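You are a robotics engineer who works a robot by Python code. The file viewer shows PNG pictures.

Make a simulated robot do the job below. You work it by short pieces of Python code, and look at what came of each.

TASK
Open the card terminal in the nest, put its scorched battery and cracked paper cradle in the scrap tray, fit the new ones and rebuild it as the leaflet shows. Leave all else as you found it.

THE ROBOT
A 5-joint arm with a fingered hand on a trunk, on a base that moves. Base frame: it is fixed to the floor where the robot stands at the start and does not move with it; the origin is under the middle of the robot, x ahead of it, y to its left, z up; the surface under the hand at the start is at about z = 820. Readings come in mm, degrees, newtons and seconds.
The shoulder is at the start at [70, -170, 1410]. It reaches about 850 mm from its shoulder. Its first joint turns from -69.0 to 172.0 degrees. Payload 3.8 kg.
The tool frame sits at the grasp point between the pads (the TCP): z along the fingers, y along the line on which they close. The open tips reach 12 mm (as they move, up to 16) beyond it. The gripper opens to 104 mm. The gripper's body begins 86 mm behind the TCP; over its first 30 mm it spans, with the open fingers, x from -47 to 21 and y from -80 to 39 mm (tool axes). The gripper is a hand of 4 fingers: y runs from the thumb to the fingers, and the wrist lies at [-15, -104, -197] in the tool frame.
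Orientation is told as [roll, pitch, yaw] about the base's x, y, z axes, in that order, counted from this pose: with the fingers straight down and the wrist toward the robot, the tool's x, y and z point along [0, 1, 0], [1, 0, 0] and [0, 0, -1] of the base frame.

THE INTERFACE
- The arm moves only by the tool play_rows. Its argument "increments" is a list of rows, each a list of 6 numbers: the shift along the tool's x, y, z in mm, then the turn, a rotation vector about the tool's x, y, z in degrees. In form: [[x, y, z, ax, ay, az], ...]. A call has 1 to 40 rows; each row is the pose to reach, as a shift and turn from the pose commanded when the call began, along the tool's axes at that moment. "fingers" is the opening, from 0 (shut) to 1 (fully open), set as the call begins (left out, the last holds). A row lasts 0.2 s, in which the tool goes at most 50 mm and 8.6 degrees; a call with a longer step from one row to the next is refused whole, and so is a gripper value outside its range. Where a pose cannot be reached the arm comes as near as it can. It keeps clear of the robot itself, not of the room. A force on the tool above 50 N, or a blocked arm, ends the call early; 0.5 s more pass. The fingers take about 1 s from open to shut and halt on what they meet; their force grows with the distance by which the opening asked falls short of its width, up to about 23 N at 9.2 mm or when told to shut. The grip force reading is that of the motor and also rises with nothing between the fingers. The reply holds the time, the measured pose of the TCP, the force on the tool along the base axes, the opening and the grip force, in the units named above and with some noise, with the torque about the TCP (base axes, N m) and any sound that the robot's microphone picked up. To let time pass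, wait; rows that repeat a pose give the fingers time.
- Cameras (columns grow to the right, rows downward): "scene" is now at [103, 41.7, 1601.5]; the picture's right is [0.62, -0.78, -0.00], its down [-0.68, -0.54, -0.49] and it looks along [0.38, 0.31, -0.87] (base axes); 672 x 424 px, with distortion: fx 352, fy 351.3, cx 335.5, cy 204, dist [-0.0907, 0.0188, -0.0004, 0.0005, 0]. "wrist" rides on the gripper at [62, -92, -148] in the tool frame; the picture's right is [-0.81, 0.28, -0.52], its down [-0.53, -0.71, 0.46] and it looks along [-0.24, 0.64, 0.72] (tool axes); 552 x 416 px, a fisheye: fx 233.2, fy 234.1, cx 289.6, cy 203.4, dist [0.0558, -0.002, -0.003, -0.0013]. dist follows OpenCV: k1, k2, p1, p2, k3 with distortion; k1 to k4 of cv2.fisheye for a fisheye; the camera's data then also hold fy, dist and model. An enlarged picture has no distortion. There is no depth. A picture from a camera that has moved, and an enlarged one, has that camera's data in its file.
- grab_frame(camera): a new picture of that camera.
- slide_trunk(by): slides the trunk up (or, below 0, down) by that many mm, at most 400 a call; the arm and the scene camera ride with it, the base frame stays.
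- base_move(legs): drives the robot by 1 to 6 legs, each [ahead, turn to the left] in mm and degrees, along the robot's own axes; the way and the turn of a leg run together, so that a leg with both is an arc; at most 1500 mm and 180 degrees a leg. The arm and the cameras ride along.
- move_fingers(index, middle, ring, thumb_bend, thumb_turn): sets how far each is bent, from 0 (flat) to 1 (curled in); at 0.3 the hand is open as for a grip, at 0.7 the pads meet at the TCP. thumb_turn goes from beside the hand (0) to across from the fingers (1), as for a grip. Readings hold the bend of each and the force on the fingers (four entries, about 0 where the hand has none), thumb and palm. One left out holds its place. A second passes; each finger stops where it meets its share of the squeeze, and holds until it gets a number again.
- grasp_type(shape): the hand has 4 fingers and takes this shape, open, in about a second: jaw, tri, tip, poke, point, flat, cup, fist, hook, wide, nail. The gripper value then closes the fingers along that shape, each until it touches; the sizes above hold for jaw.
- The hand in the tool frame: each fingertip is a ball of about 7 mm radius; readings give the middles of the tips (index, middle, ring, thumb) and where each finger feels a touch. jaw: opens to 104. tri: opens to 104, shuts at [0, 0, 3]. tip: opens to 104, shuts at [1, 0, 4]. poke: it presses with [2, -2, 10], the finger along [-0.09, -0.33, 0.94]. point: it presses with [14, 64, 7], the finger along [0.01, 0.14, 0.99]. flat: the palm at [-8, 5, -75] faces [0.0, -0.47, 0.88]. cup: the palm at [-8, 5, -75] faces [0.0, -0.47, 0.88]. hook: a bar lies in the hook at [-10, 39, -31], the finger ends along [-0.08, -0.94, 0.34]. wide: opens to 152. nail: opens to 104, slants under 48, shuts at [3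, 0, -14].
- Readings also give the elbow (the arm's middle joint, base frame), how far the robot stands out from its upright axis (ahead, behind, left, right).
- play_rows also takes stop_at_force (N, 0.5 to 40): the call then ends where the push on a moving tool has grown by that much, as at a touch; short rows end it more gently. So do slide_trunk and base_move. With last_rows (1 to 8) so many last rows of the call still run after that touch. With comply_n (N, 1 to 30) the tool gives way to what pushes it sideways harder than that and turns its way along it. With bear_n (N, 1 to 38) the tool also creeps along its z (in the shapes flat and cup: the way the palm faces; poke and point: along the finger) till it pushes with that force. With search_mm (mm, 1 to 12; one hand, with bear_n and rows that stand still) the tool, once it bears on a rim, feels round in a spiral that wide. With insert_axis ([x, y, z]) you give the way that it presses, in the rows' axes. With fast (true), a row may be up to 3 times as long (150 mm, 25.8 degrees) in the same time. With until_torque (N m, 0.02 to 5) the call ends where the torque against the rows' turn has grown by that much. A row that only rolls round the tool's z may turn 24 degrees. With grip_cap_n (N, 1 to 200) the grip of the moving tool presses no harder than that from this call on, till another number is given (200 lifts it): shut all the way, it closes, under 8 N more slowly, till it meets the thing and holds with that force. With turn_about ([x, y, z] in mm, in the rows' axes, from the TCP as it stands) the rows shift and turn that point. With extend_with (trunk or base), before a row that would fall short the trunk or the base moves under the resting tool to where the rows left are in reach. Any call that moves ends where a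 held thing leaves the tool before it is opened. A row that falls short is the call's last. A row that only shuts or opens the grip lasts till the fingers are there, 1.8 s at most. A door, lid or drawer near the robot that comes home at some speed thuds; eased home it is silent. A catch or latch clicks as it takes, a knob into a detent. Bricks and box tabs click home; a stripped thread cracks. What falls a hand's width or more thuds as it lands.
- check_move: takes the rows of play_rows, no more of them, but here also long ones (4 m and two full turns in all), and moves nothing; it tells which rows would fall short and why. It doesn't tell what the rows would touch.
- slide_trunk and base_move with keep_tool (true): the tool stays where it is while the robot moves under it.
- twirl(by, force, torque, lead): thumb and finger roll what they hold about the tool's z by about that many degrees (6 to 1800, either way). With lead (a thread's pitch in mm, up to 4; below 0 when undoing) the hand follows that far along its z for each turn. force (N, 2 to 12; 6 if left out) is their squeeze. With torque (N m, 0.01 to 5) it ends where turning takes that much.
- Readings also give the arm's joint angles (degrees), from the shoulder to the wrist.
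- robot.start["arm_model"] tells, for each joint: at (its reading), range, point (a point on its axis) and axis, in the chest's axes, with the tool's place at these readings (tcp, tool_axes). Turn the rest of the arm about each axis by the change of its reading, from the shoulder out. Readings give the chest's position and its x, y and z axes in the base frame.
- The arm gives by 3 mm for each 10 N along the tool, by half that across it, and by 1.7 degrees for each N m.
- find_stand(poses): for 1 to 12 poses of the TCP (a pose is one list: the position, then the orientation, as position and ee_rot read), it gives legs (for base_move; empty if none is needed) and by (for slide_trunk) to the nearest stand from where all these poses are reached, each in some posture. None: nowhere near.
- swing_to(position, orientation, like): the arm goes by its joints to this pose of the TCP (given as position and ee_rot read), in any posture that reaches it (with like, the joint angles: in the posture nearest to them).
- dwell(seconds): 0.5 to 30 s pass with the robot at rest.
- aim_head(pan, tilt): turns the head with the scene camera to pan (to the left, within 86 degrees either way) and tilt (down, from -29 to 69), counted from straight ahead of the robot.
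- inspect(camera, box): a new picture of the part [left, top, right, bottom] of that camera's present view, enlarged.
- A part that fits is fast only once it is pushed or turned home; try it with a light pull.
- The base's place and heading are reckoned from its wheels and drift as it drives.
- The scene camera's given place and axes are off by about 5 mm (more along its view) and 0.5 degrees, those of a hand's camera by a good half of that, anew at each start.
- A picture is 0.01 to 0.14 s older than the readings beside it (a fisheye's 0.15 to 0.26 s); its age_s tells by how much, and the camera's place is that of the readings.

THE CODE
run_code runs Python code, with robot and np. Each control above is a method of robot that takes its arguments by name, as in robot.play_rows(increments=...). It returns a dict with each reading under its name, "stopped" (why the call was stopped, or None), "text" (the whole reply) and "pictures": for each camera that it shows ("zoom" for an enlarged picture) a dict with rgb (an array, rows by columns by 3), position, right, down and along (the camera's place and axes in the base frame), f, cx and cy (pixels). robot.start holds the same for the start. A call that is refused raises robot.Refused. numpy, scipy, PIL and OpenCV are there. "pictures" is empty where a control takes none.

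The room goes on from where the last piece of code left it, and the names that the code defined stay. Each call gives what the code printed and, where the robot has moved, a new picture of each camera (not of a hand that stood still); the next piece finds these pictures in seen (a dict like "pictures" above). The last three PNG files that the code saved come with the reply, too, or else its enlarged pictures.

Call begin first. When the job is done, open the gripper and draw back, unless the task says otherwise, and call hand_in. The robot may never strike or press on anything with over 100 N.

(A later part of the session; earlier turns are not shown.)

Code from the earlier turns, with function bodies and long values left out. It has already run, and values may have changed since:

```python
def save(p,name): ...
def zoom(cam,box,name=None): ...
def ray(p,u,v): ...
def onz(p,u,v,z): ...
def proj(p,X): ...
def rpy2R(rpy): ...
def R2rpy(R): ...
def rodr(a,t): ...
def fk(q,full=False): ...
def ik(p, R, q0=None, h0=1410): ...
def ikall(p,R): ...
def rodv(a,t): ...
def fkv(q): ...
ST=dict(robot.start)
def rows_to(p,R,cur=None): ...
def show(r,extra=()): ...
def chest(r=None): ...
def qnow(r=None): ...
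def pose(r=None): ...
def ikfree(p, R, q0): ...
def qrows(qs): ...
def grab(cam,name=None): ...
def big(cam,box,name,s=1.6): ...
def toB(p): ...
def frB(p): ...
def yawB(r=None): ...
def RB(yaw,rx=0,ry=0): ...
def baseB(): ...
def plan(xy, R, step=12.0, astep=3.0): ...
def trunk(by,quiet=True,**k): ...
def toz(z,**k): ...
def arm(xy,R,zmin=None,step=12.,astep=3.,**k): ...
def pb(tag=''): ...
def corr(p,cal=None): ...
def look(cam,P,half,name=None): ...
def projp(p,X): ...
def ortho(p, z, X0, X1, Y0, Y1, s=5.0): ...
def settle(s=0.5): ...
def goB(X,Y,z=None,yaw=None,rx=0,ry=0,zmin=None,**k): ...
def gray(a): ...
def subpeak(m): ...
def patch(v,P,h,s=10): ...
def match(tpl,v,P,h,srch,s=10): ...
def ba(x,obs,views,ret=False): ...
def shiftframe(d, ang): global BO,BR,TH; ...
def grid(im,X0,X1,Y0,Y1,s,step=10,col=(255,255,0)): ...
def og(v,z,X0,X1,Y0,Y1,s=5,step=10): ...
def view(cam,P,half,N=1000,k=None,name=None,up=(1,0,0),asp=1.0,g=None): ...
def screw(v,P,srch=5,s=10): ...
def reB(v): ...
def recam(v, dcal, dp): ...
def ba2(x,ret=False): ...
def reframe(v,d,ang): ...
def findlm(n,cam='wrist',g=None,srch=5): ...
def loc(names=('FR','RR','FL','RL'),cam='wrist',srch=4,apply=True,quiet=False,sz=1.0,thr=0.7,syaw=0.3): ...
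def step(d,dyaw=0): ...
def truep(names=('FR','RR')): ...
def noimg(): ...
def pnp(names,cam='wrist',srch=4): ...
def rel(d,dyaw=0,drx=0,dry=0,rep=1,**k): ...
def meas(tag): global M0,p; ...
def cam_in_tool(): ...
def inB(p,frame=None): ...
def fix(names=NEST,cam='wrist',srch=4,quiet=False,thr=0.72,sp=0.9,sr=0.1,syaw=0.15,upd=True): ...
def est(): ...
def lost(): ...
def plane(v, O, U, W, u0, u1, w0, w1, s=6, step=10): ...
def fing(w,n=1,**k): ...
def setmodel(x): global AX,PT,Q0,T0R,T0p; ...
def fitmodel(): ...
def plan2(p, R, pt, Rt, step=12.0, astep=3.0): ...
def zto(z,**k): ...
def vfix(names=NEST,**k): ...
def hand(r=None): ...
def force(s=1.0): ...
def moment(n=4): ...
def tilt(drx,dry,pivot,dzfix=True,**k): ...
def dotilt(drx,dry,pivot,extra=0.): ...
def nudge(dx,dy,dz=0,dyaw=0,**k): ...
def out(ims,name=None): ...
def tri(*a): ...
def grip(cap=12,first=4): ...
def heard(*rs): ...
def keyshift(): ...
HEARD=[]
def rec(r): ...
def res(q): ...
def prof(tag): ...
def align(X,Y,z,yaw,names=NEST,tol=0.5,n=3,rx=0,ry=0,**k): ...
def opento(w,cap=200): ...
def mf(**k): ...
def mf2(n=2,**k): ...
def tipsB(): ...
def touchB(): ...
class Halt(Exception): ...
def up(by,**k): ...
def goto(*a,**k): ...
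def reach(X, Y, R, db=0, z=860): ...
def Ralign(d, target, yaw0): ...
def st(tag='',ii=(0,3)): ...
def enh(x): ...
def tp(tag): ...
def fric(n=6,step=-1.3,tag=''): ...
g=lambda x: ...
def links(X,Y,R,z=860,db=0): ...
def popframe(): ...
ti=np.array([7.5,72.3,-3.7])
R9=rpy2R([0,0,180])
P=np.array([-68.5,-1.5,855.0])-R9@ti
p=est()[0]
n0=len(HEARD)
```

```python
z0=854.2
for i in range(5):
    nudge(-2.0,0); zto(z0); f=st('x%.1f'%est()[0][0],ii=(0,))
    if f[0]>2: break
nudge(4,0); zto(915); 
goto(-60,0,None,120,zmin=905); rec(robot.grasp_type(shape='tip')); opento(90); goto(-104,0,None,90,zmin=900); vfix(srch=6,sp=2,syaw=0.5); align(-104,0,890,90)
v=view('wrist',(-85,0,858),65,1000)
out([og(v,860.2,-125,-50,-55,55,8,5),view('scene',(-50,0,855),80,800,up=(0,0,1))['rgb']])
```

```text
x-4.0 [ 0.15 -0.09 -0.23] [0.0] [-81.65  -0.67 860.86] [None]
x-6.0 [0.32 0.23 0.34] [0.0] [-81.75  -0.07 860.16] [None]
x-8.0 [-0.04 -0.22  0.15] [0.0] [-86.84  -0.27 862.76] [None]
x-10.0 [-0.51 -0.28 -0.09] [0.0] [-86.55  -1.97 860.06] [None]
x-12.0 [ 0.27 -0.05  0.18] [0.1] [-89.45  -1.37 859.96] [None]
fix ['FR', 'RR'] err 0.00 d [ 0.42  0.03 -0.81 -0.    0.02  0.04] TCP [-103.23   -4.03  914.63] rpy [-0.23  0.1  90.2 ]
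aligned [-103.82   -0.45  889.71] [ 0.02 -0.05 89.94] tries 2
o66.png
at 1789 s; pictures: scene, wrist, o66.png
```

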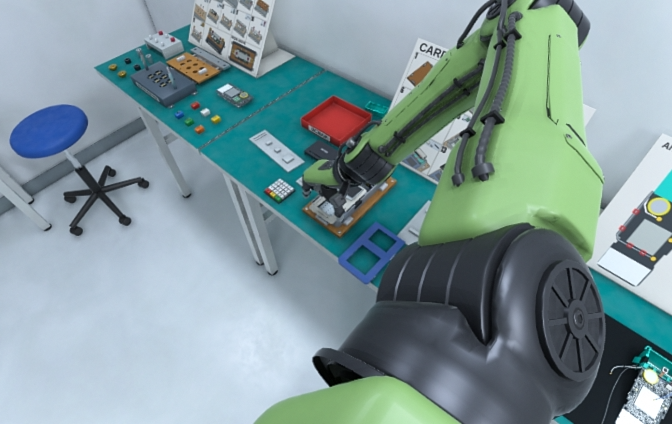

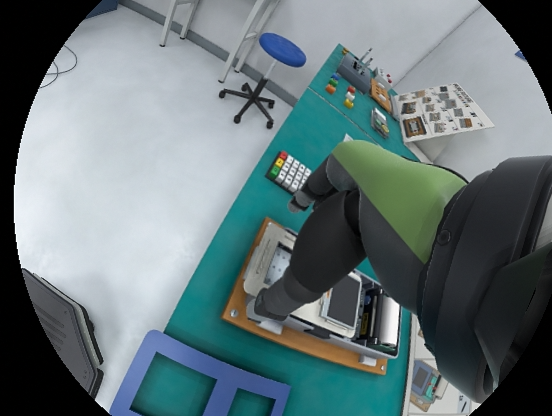

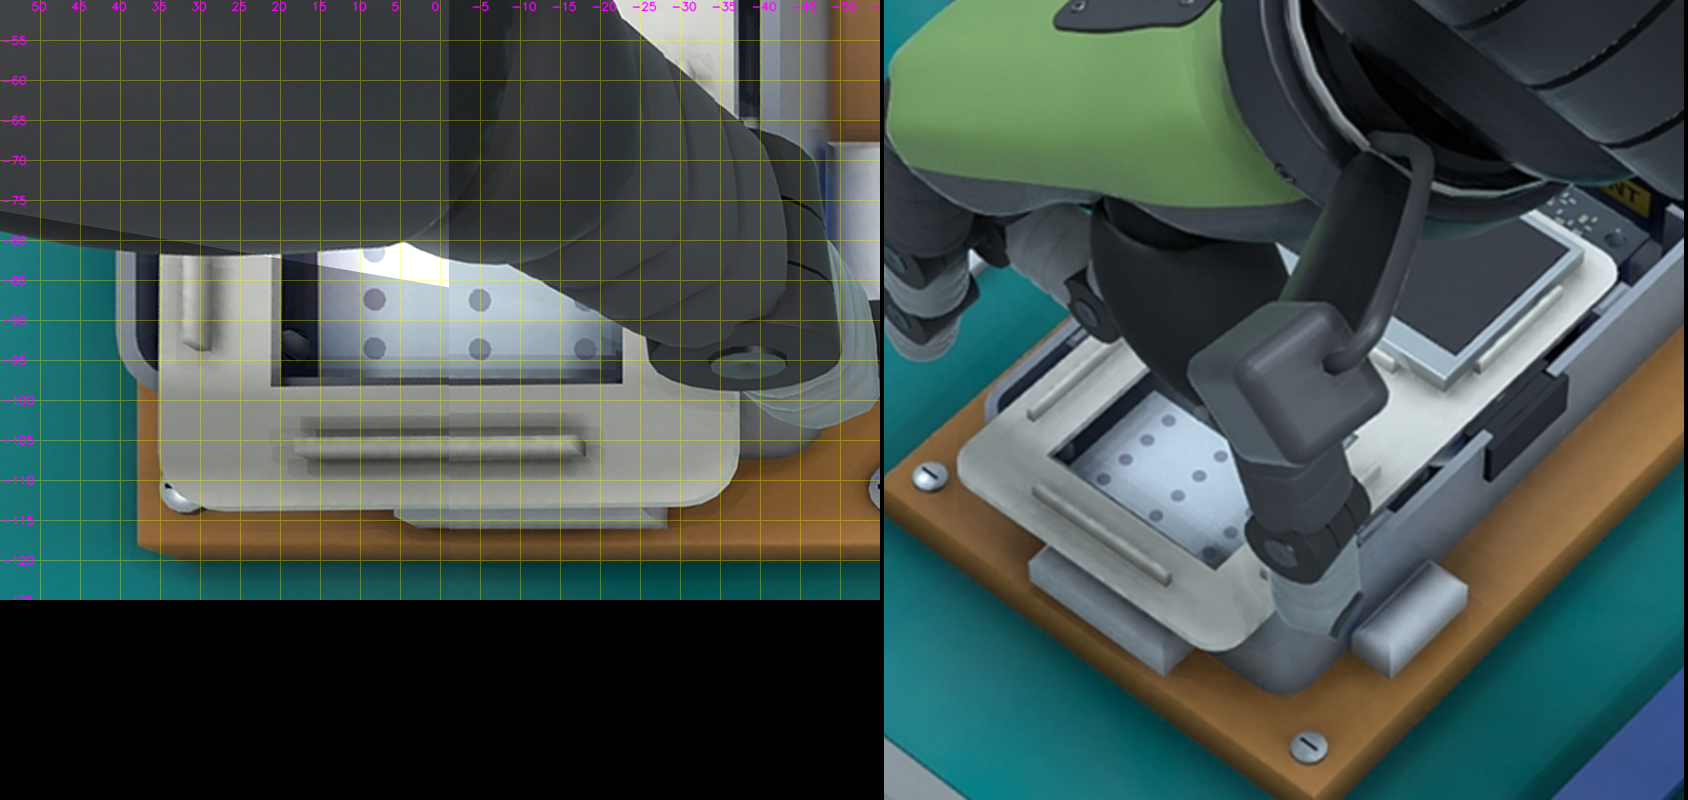

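```python
goto(-104,-1.0,None,90); zto(866,stop_at_force=2); vfix(); zto(862.4); st('down'); n0=len(HEARD)
f=grip(10,4); vfix(); 
for i in range(4):
    nudge(-2.0,0); zto(862.3); f=st('x%.1f'%est()[0][0])
vfix()
def rearview():
    v=view('wrist',(-15,-20,858),60,800); return v
va=rearview()
for i in range(3): up(-0.6); st('press')
vb=rearview()
out([va['rgb'],vb['rgb']])
out([view('scene',(-50,0,855),90,800,up=(0,0,1))['rgb']])
```

```text
fix ['FR'] err 0.00 d [-0.47  0.06 -0.13  0.    0.02  0.01] TCP [-103.52   -1.22  866.42] rpy [-0.01  0.11 90.  ]
down [ 0.19  0.05 -0.04] [0.1, 0.0] [-103.82   46.17  857.21 -103.42  -54.23  859.4 ] [None, None]
w 78.2 ff 10.3 [8.5, 0.1, 0.0, 0.1, 8.7, 0.1] tips [[-0.2, 45.3, 6.1], [-9.0, -3.7, -58.5], [-24.7, -4.4, -64.8], [0.0, -36.8, 3.6]] F [0.6, -0.7, 2.4] M [0.06, -0.02, 0.01]
touch [[0.2, 40.4, 3.9], None, None, [0.2, -32.0, 4.5]] F [-0.27  0.1   1.99]
fix ['FR', 'FL'] err 0.02 d [-1.14  0.47 -1.4  -0.03  0.06  0.06] TCP [-104.14   -0.9   862.44] rpy [ 0.02 -0.15 90.  ]
x-106.1 [0.02 0.1  2.66] [8.5, 8.4] [-106.35   43.41  856.32 -106.14  -37.69  858.6 ] [array([-105.8,   38.5,  858.6]), array([-105.6,  -33.2,  857.6])]
x-108.1 [ 0.16 -0.05  2.35] [7.9, 8.1] [-108.35   43.41  856.32 -108.14  -37.69  858.6 ] [array([-107.4,   39.1,  857.9]), array([-108.2,  -32.4,  857.5])]
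t 1803.0 pos [419.2, 171.8, 861.3] rot [0.1, 0.1, 98.5] F [-0.6, 0.3, -0.5] w 57.6 h 1262.1 q [-53.6, 104.9, 114.3, -26.2, 107.4] stop stopped in row 2: the held thing left the tool; the commanded pose is now the measured one
   !! stopped in row 2: the held thing left the tool; the commanded pose is now the measured one
x-110.1 [-0.41  0.16  0.04] [0.0, 0.1] [-109.94   24.41  858.77 -110.04  -12.9   859.57] [None, None]
x-112.1 [ 0.19  0.06 -0.37] [0.0, 0.1] [-113.64    4.91  858.12 -110.64   -4.3   859.09] [None, None]
fix ['FR'] err 0.01 d [ 0.14  0.86  0.26  0.03 -0.01  0.02] TCP [-112.25   -3.03  862.02] rpy [-0.05 -0.08 89.99]
press [-0.34  0.5  -0.05] [0.0, 0.0] [-113.75    2.78  857.22 -110.75   -6.42  858.21] [None, None]
press [ 0.05 -0.17 -0.09] [0.1, 0.1] [-113.75    2.78  856.62 -110.75   -6.42  857.61] [None, None]
press [ 0.05  0.17 -0.03] [0.0, 0.0] [-113.75    2.78  856.02 -110.75   -6.42  857.01] [None, None]
o67.png
o68.png
at 1811 s; pictures: scene, wrist, o67.png, o68.png
```

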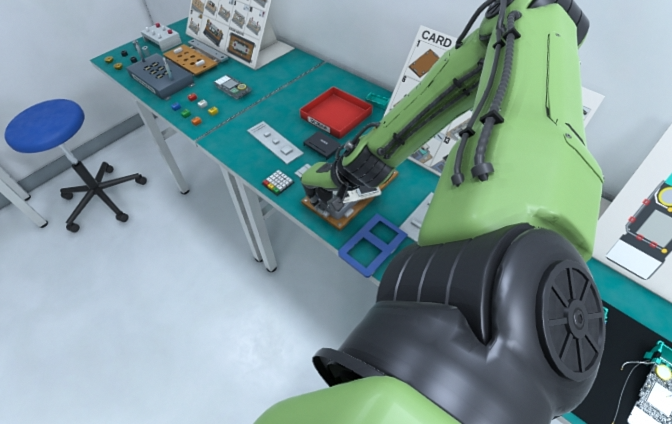

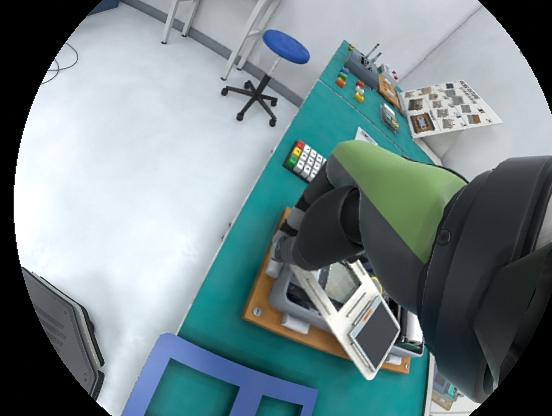

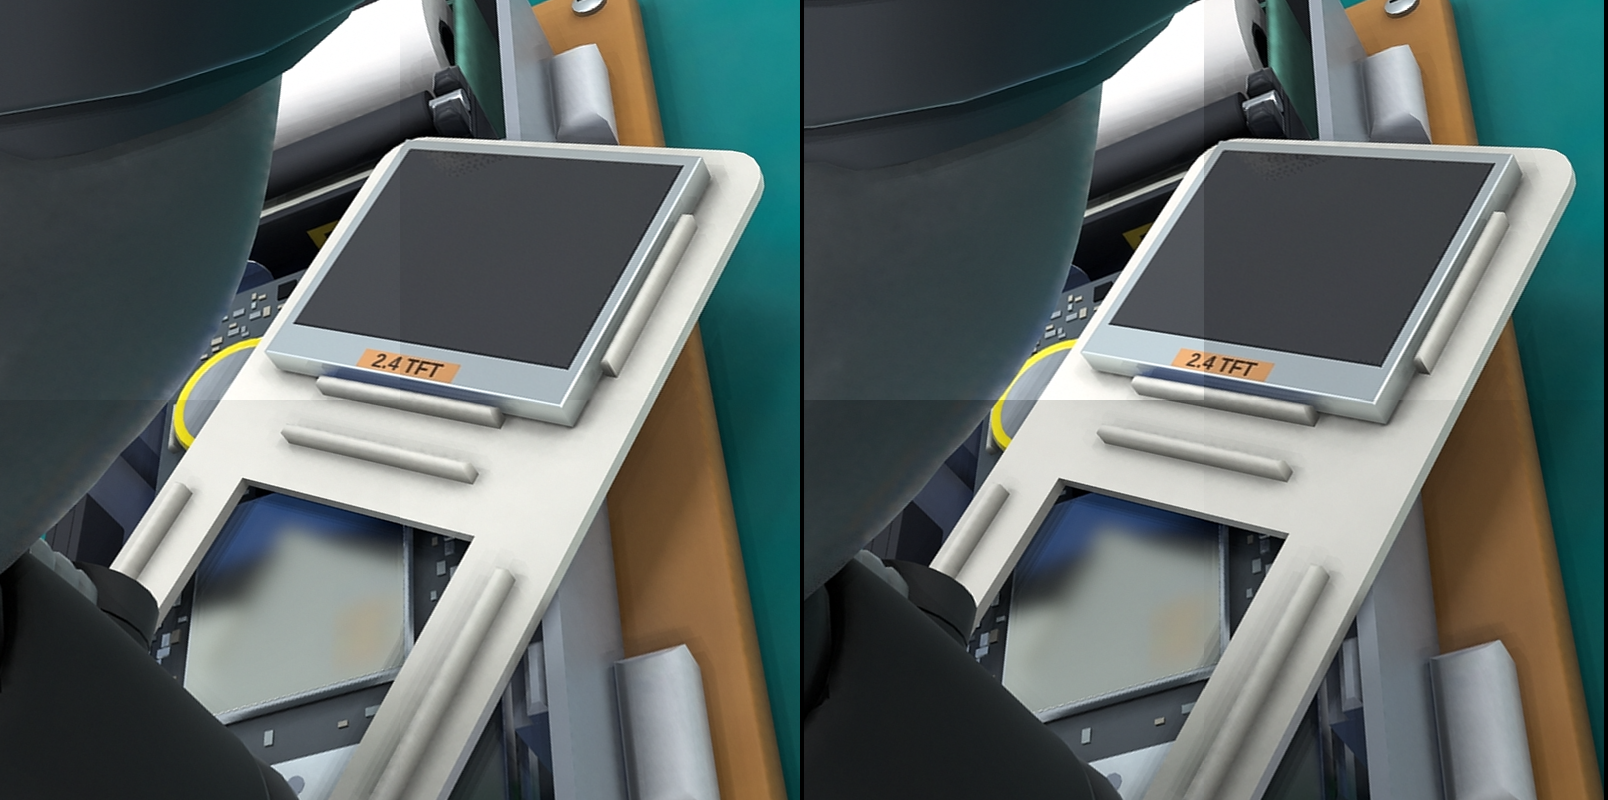

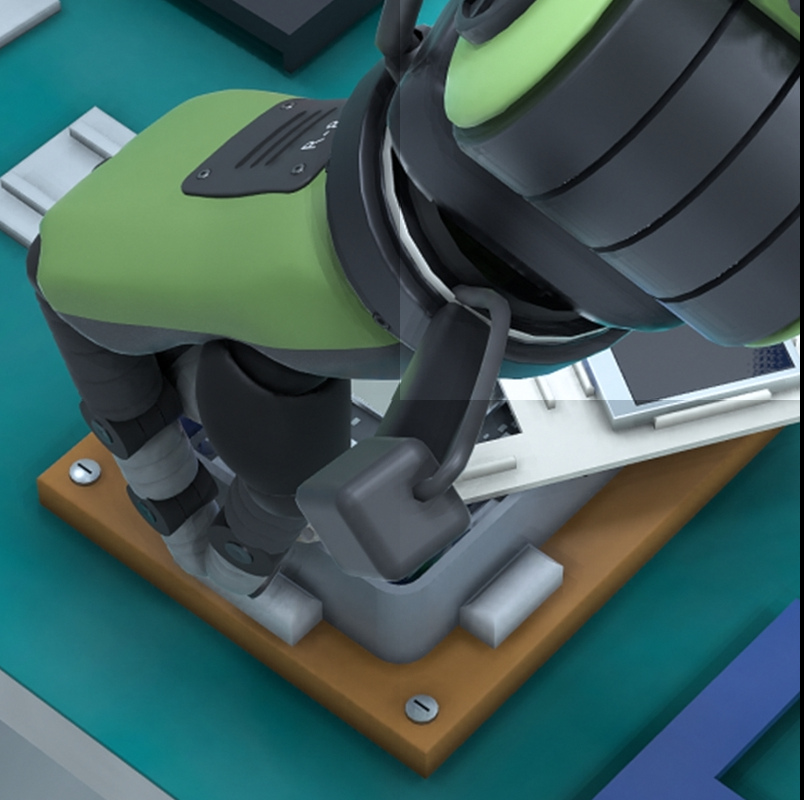

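```python
opento(30); zto(915); opento(104); goto(-10,45,None,90,zmin=905); vfix()
va=view('wrist',(-35,-15,858),85,1200)
goto(40,-10,None,90,zmin=905); vfix()
vb=view('wrist',(-35,-15,858),85,1200)
out([og(va,860.1,-115,45,-85,55,6,10),og(vb,860.1,-115,45,-85,55,6,10)])
out([view('scene',(-40,-10,855),90,900,up=(0,0,1))['rgb']])
```

```text
fix ['FR', 'RR', 'FL'] err 0.04 d [ 1.02  0.14  0.42 -0.01 -0.13 -0.01] TCP [-10.99  46.87 914.91] rpy [ 0.   -0.07 89.93]
fix ['FR', 'RR'] err 0.01 d [ 0.63  1.51  0.08  0.07 -0.03 -0.1 ] TCP [ 40.23 -10.33 915.1 ] rpy [ 0.12 -0.03 89.96]
o69.png
o70.png
at 1831 s; pictures: scene, wrist, o69.png, o70.png
```

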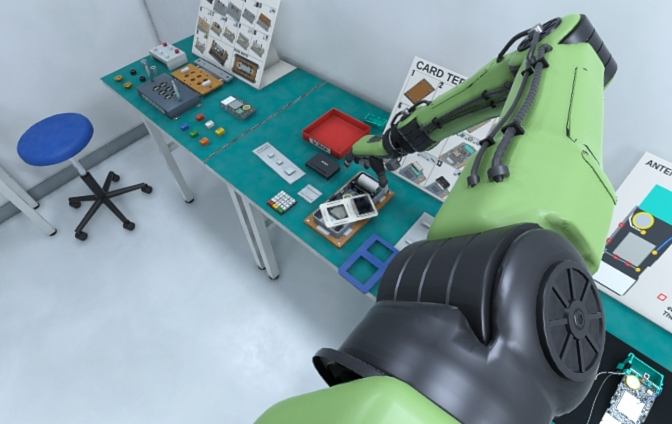

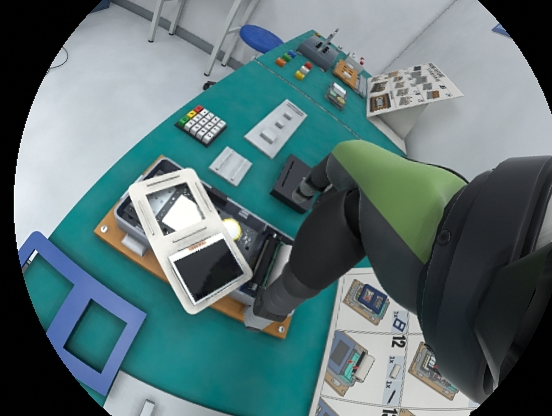

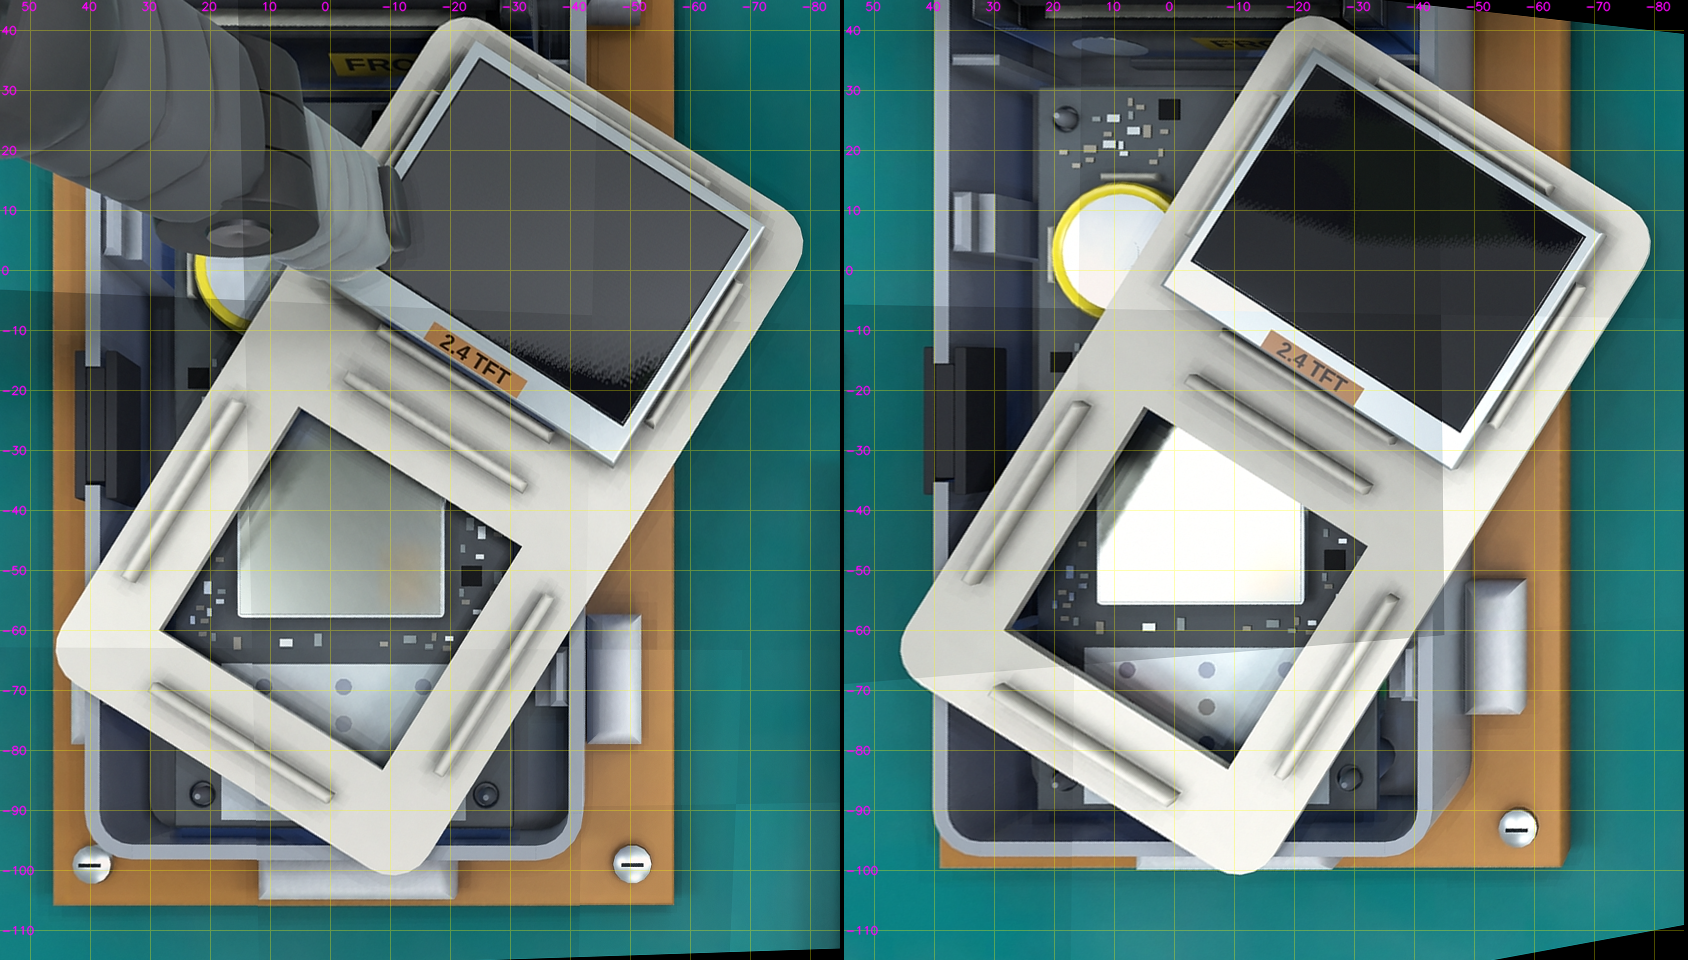

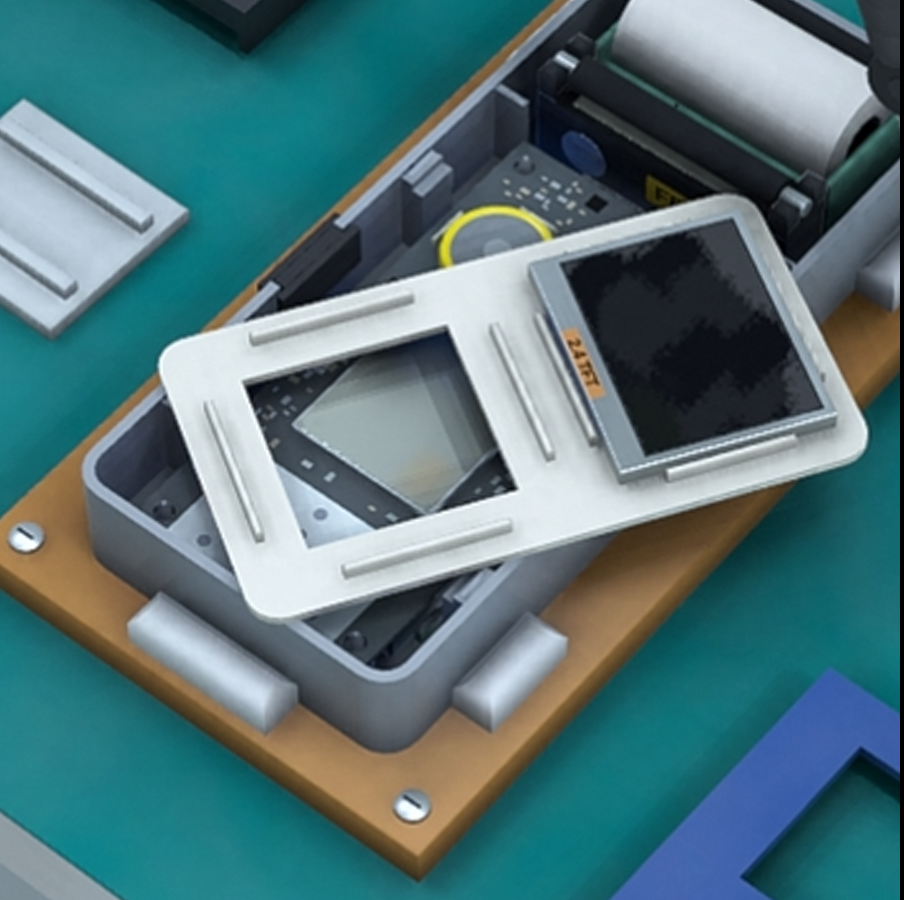

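```python
psi=-31.9; u=np.array([np.cos(np.radians(psi)),np.sin(np.radians(psi))]); Cw=np.array([-52.9,-1.9])
Cg=Cw+u*43.5; print(Cg)
for ry in (0,-1.5,-4):
  for db in (0,-50,-100,-200,50):
    print(ry,db,reach(*Cg,rpy2R([0,ry,90+psi]),db=db),reach(60,-271,rpy2R([0,ry,90]),db=db,z=840),reach(44,-186,rpy2R([0,ry,90]),db=db,z=840),reach(40,-100,rpy2R([0,ry,90]),db=db,z=830))
rec(robot.grasp_type(shape='tri')); opento(86); print(ST['fingertips'],ST['width']); opento(72); print(ST['fingertips'],ST['width']); opento(86)
noimg()
```

```text
[-15.97 -24.89]
0 0 (array([-65., 108., 106., -37., 139.]), 1301, False) (array([-52.,  55.,  66.,  22.,  57.]), 1426, True) (array([-52.,  64.,  78.,  10.,  67.]), 1389, True) (array([-53.,  78.,  85.,   3.,  81.]), 1322, True)
0 -50 (array([-72., 122.,  99., -33., 153.]), 1301, False) (array([-52.,  61.,  72.,  16.,  63.]), 1404, True) (array([-53.,  72.,  83.,   5.,  74.]), 1357, True) (array([-53.,  88.,  87.,   1.,  90.]), 1285, True)
0 -100 (array([-78., 132.,  89., -27., 165.]), 1310, False) (array([-52.,  67.,  78.,  10.,  70.]), 1376, True) (array([-53.,  81.,  86.,   2.,  83.]), 1322, True) (array([-53.,  97.,  86.,   2., 100.]), 1247, True)
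0 -200 (array([-92., 147.,  60.,  -9., 182.]), 1336, False) (array([-53.,  84.,  84.,   4.,  86.]), 1309, True) (array([-53., 100.,  86.,   2., 102.]), 1247, True) (array([-54., 115.,  78.,  10., 118.]), 1164, True)
0 50 (array([-59.,  91., 109., -39., 120.]), 1318, True) (array([-52.,  50.,  58.,  29.,  53.]), 1441, True) (array([-52.,  58.,  72.,  16.,  60.]), 1416, True) (array([-52.,  70.,  82.,   6.,  72.]), 1356, True)
-1.5 0 (array([-63., 106., 107., -39., 136.]), 1295, True) (array([-50.,  53.,  63.,  24.,  56.]), 1431, True) (array([-51.,  62.,  77.,  11.,  65.]), 1394, True) (array([-51.,  76.,  84.,   4.,  78.]), 1325, True)
-1.5 -50 (array([-70., 120., 100., -35., 151.]), 1294, False) (array([-50.,  59.,  70.,  17.,  61.]), 1409, True) (array([-51.,  70.,  82.,   6.,  72.]), 1362, True) (array([-51.,  85.,  87.,   2.,  88.]), 1287, True)
-1.5 -100 (array([-77., 132.,  91., -29., 164.]), 1304, False) (array([-51.,  65.,  76.,  12.,  68.]), 1381, True) (array([-51.,  78.,  85.,   3.,  81.]), 1325, True) (array([-52.,  95.,  86.,   2.,  97.]), 1248, True)
-1.5 -200 (array([-93., 147.,  61., -12., 182.]), 1338, False) (array([-51.,  82.,  84.,   4.,  84.]), 1311, True) (array([-52.,  98.,  86.,   2., 100.]), 1246, True) (array([-52., 114.,  79.,   9., 116.]), 1161, True)
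-1.5 50 (array([-56.,  86., 109., -40., 115.]), 1318, True) (array([-50.,  49.,  56.,  32.,  51.]), 1445, True) (array([-50.,  56.,  70.,  18.,  58.]), 1421, True) (array([-51.,  68.,  80.,   8.,  70.]), 1361, True)
-4 0 (array([-59., 101., 109., -42., 130.]), 1286, True) (array([-47.,  51.,  60.,  28.,  53.]), 1438, True) (array([-48.,  59.,  74.,  14.,  61.]), 1403, True) (array([-48.,  72.,  83.,   5.,  74.]), 1332, True)
-4 -50 (array([-67., 118., 103., -38., 148.]), 1281, False) (array([-48.,  56.,  67.,  21.,  58.]), 1417, True) (array([-48.,  66.,  80.,   8.,  68.]), 1370, True) (array([-49.,  81.,  86.,   2.,  84.]), 1291, True)
-4 -100 (array([-74., 130.,  94., -33., 162.]), 1292, False) (array([-48.,  62.,  74.,  14.,  64.]), 1389, True) (array([-49.,  75.,  84.,   4.,  77.]), 1331, True) (array([-49.,  91.,  87.,   1.,  94.]), 1249, True)
-4 -200 (array([-94., 147.,  62., -16., 183.]), 1342, False) (array([-49.,  78.,  83.,   5.,  80.]), 1317, True) (array([-49.,  94.,  87.,   1.,  96.]), 1246, True) (array([-50., 111.,  81.,   7., 113.]), 1156, True)
-4 50 (array([-49.,  76., 109., -41., 103.]), 1326, True) (array([-47.,  47.,  52.,  36.,  49.]), 1450, True) (array([-48.,  53.,  66.,  21.,  55.]), 1429, True) (array([-48.,  64.,  78.,  10.,  66.]), 1369, True)
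[[9.5, 50.0, 3.4], [-9.5, 49.2, 4.1], [-25.5, -6.0, -55.1], [0.1, -50.9, 2.4]] 85.1
[[9.2, 43.2, 4.2], [-9.4, 42.7, 4.1], [-25.5, -6.0, -55.1], [0.4, -43.5, 2.6]] 72.8
at 1839 s; pictures: scene, wrist, a.png
```

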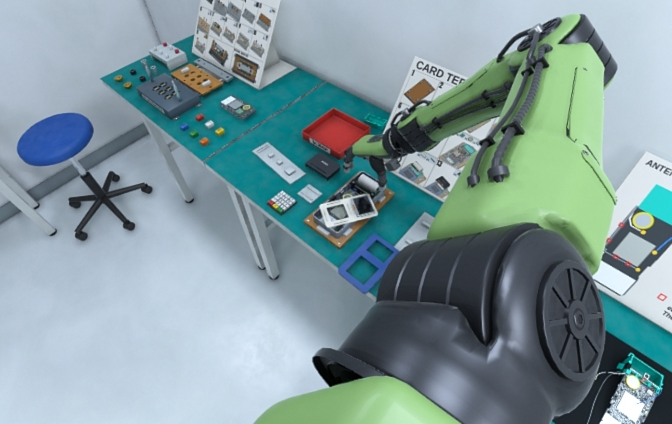

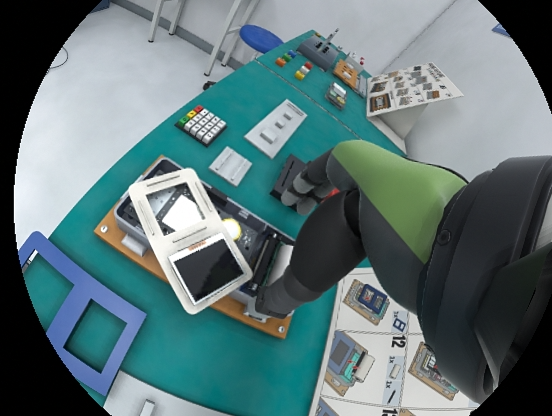

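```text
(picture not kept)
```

```python
opento(82)
goto(*Cg,None,90+psi,ry=-1.5,zmin=900); vfix(); zto(885); align(*Cg,882,90+psi,ry=-1.5,tol=0.4)
zto(866,stop_at_force=2); vfix(); 
for z in (864,863.2,862.6): zto(z); st('z%.1f'%z,ii=(0,1,3))
out([view('wrist',(-15,-25,858),65,900)['rgb'],view('scene',(-15,-25,858),65,900,up=(0,0,1))['rgb']])
```

```text
fix ['FR', 'FL'] err 0.01 d [ 0.34  0.05  0.05  0.01 -0.02 -0.09] TCP [-16.06 -25.78 914.69] rpy [-0.07 -1.39 58.34]
aligned [-15.3  -25.37 882.09] [ 0.03 -1.46 57.89] tries 3
fix ['FR', 'RR', 'FL'] err 0.04 d [-0.13  0.26  0.07  0.08  0.13 -0.13] TCP [-15.65 -24.97 866.17] rpy [ 0.02 -1.25 57.86]
z864.0 [-0.04  0.18  0.34] [0.0, 0.0, 0.0] [  1.72  20.16 861.74  17.67  11.34 861.05 -41.55 -66.57 859.13] [None, None, None]
z863.2 [ 0.01 -0.06  0.21] [0.1, 0.0, 0.1] [  1.72  20.16 860.94  17.67  11.34 860.25 -41.55 -66.57 858.33] [None, None, None]
z862.6 [-0.42  0.05 -0.26] [0.0, 0.0, 0.0] [  1.72  20.16 860.34  17.67  11.34 859.65 -41.55 -66.57 857.73] [None, None, None]
o71.png
at 1856 s; pictures: scene, wrist, o71.png
```

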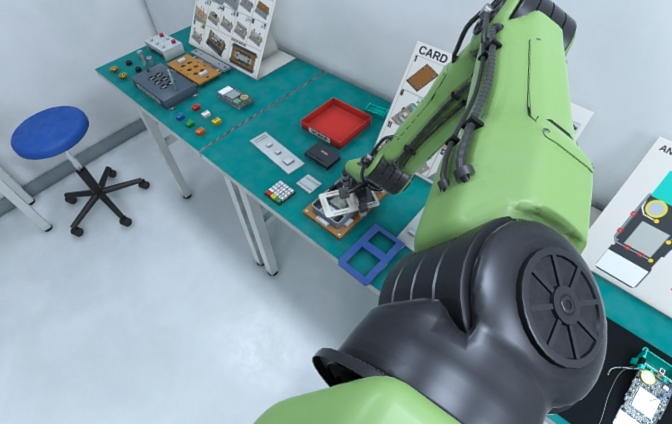

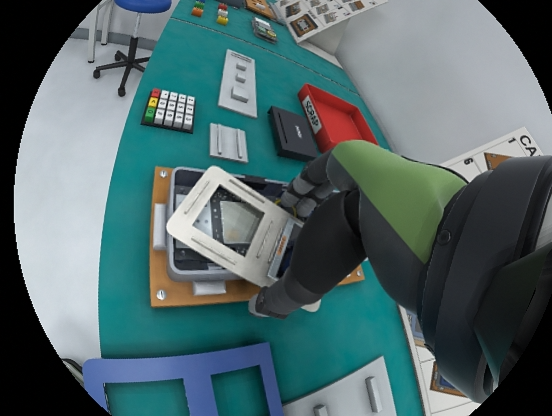

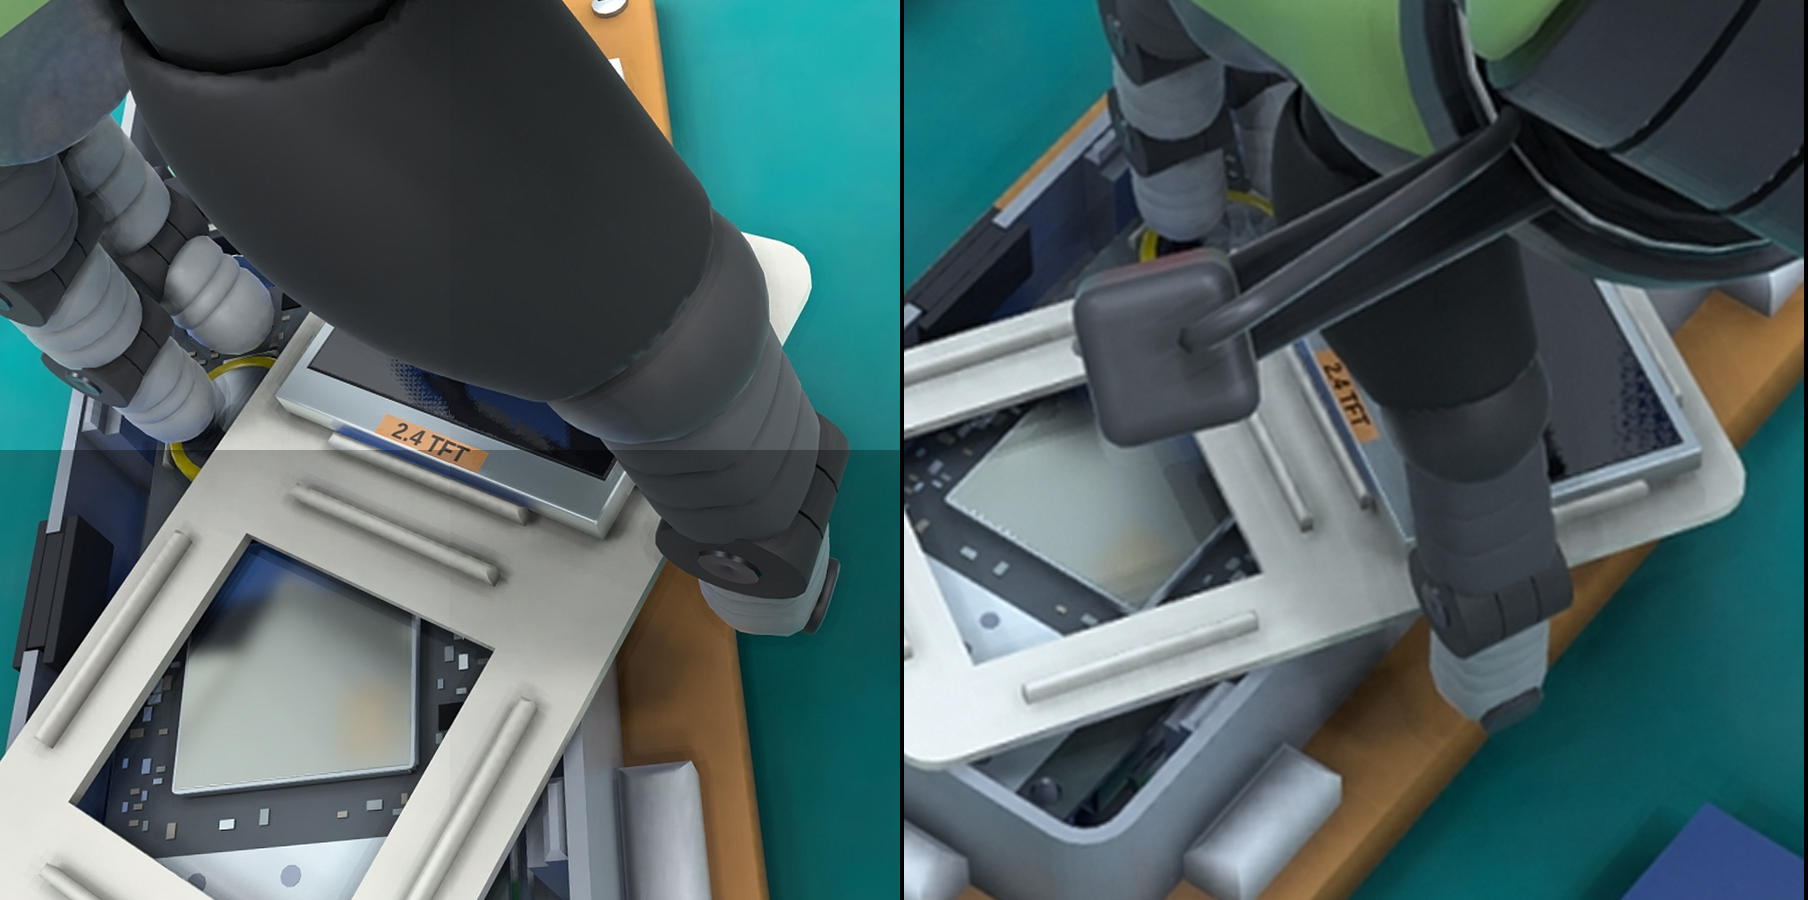

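```python
for z in (862.0,861.4):
    zto(z); f=st('z%.1f'%z,ii=(0,1,3))
    if max(ST['finger forces'][:2])>0.25: up(0.5); break
n0=len(HEARD); f=grip(7,3); st('grip',ii=(0,1,3))
up(2); st('up',ii=(0,1,3)); up(3); st('up',ii=(0,1,3)); print(moment(4)); vfix()
out([view('wrist',(-25,-25,862),75,900)['rgb'],view('scene',(-25,-25,860),80,900,up=(0,0,1))['rgb']])
```

```text
z862.0 [0.22 0.07 0.69] [0.0, 0.1, 0.0] [  1.72  20.16 859.74  16.11  11.48 859.64 -41.55 -66.57 857.13] [None, None, None]
z861.4 [-0.54  0.12  1.84] [0.1, 2.7, 0.1] [  1.72  20.16 859.14  17.42  10.56 858.44 -41.55 -66.57 856.53] [None, array([ 14.8,  14.3, 850.6]), None]
w 66.5 ff 7.1 [3.6, 4.5, 0.0, 0.0, 6.8, 0.1] tips [[8.0, 41.6, 3.5], [-9.1, 42.0, 4.0], [-24.7, -5.0, -65.3], [-0.9, -40.6, 3.3]] F [0.7, -0.2, 2.2] M [0.07, -0.04, 0.04]
touch [[7.7, 36.2, 5.4], [-8.1, 38.1, 7.7], None, [-0.1, -36.8, 3.5]] F [0.58 0.32 1.41]
grip [0.64 0.34 1.71] [3.6, 4.6, 6.9] [ -0.26  14.57 859.31  14.44   5.82 858.81 -36.44 -59.76 857.71] [array([ -2.8,  10.1, 857.6]), array([ 10.8,   3.1, 855.9]), array([-35. , -55.7, 858. ])]
up [-0.11 -0.22  0.61] [2.8, 3.5, 7.0] [ -1.69  13.6  860.38  13.79   4.79 861.19 -36.44 -59.76 859.71] [array([ -3.7,  11.3, 857.1]), array([ 12.2,   1.4, 857.7]), array([-34.2, -55.5, 860.4])]
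up [-0.36  0.22  1.66] [2.7, 4.5, 5.7] [ -2.92  12.03 862.43  13.38   5.07 863.69 -35.53 -56.8  862.98] [array([ -3.5,  13.1, 856.6]), array([ 10.2,   6.2, 855.5]), array([-31.7, -51.2, 862.9])]
(array([-0.07,  0.13,  1.61]), array([ 58.74, -46.7 , -35.  ]))
fix ['FR', 'RR', 'FL'] err 0.04 d [ 0.46  1.12  0.47  0.02 -0.06 -0.07] TCP [-15.24 -24.98 867.32] rpy [ 0.02 -1.52 57.79]
o72.png
at 1868 s; pictures: scene, wrist, o72.png
```

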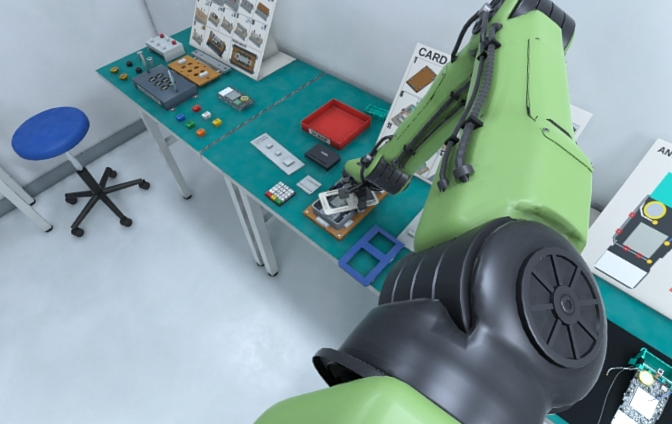

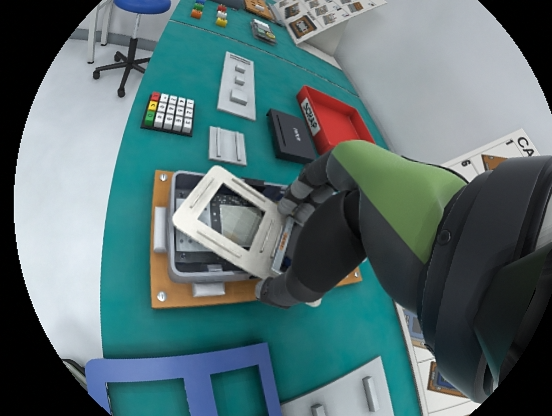

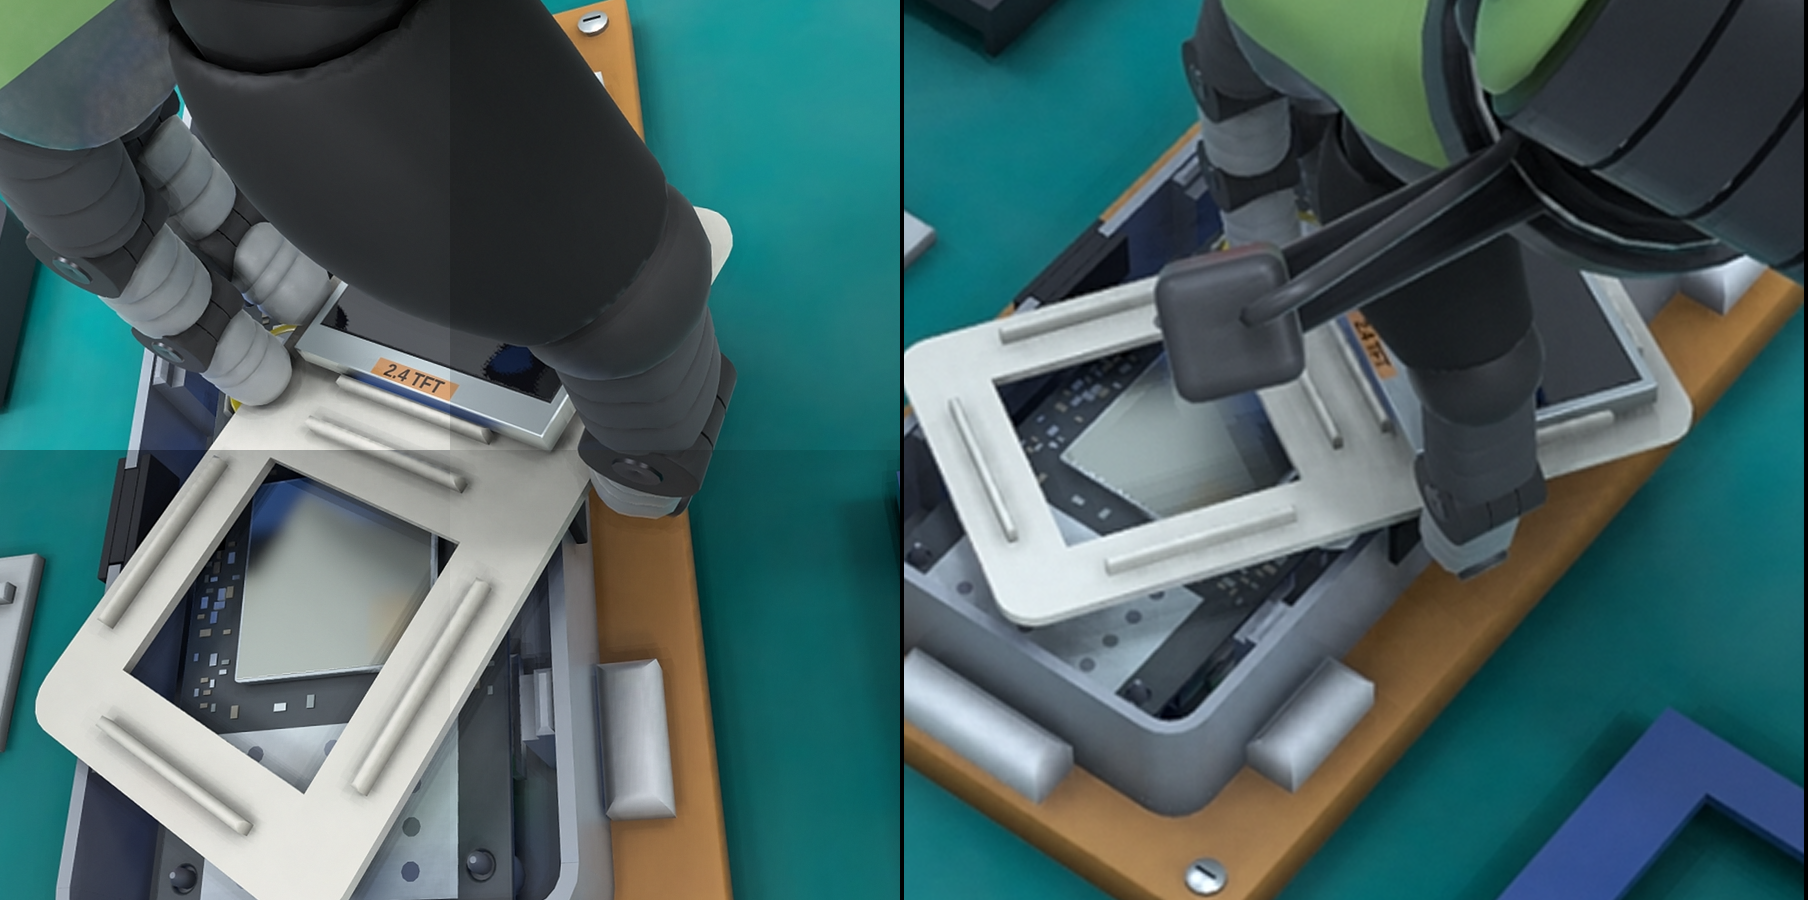

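```python
up(-1.5); opento(84); st(ii=(0,1,3)); zto(905); opento(104); goto(40,-10,None,90,zmin=900); vfix()
vb=view('wrist',(-35,-15,858),85,1200)
goto(-10,45,None,90,zmin=900); vfix()
va=view('wrist',(-35,-15,858),85,1200)
out([og(va,860.1,-115,45,-85,55,6,10),og(vb,860.1,-115,45,-85,55,6,10)])
```

```text
[ 0.13 -0.11 -0.01] [0.0, 0.0, 0.1] [  3.45  21.38 863.02  18.85  11.67 863.51 -41.71 -67.75 861.28] [None, None, None]
fix ['FR', 'RR'] err 0.01 d [-0.77  0.97 -0.52  0.04  0.04  0.07] TCP [ 41.32  -9.52 906.02] rpy [-0.04 -0.42 90.12]
fix ['FR', 'RR', 'FL'] err 0.02 d [-0.09  1.15  0.02  0.03 -0.03 -0.02] TCP [-10.77  45.8  905.18] rpy [-0.08  0.36 90.05]
o73.png
at 1888 s; pictures: scene, wrist, o73.png
```

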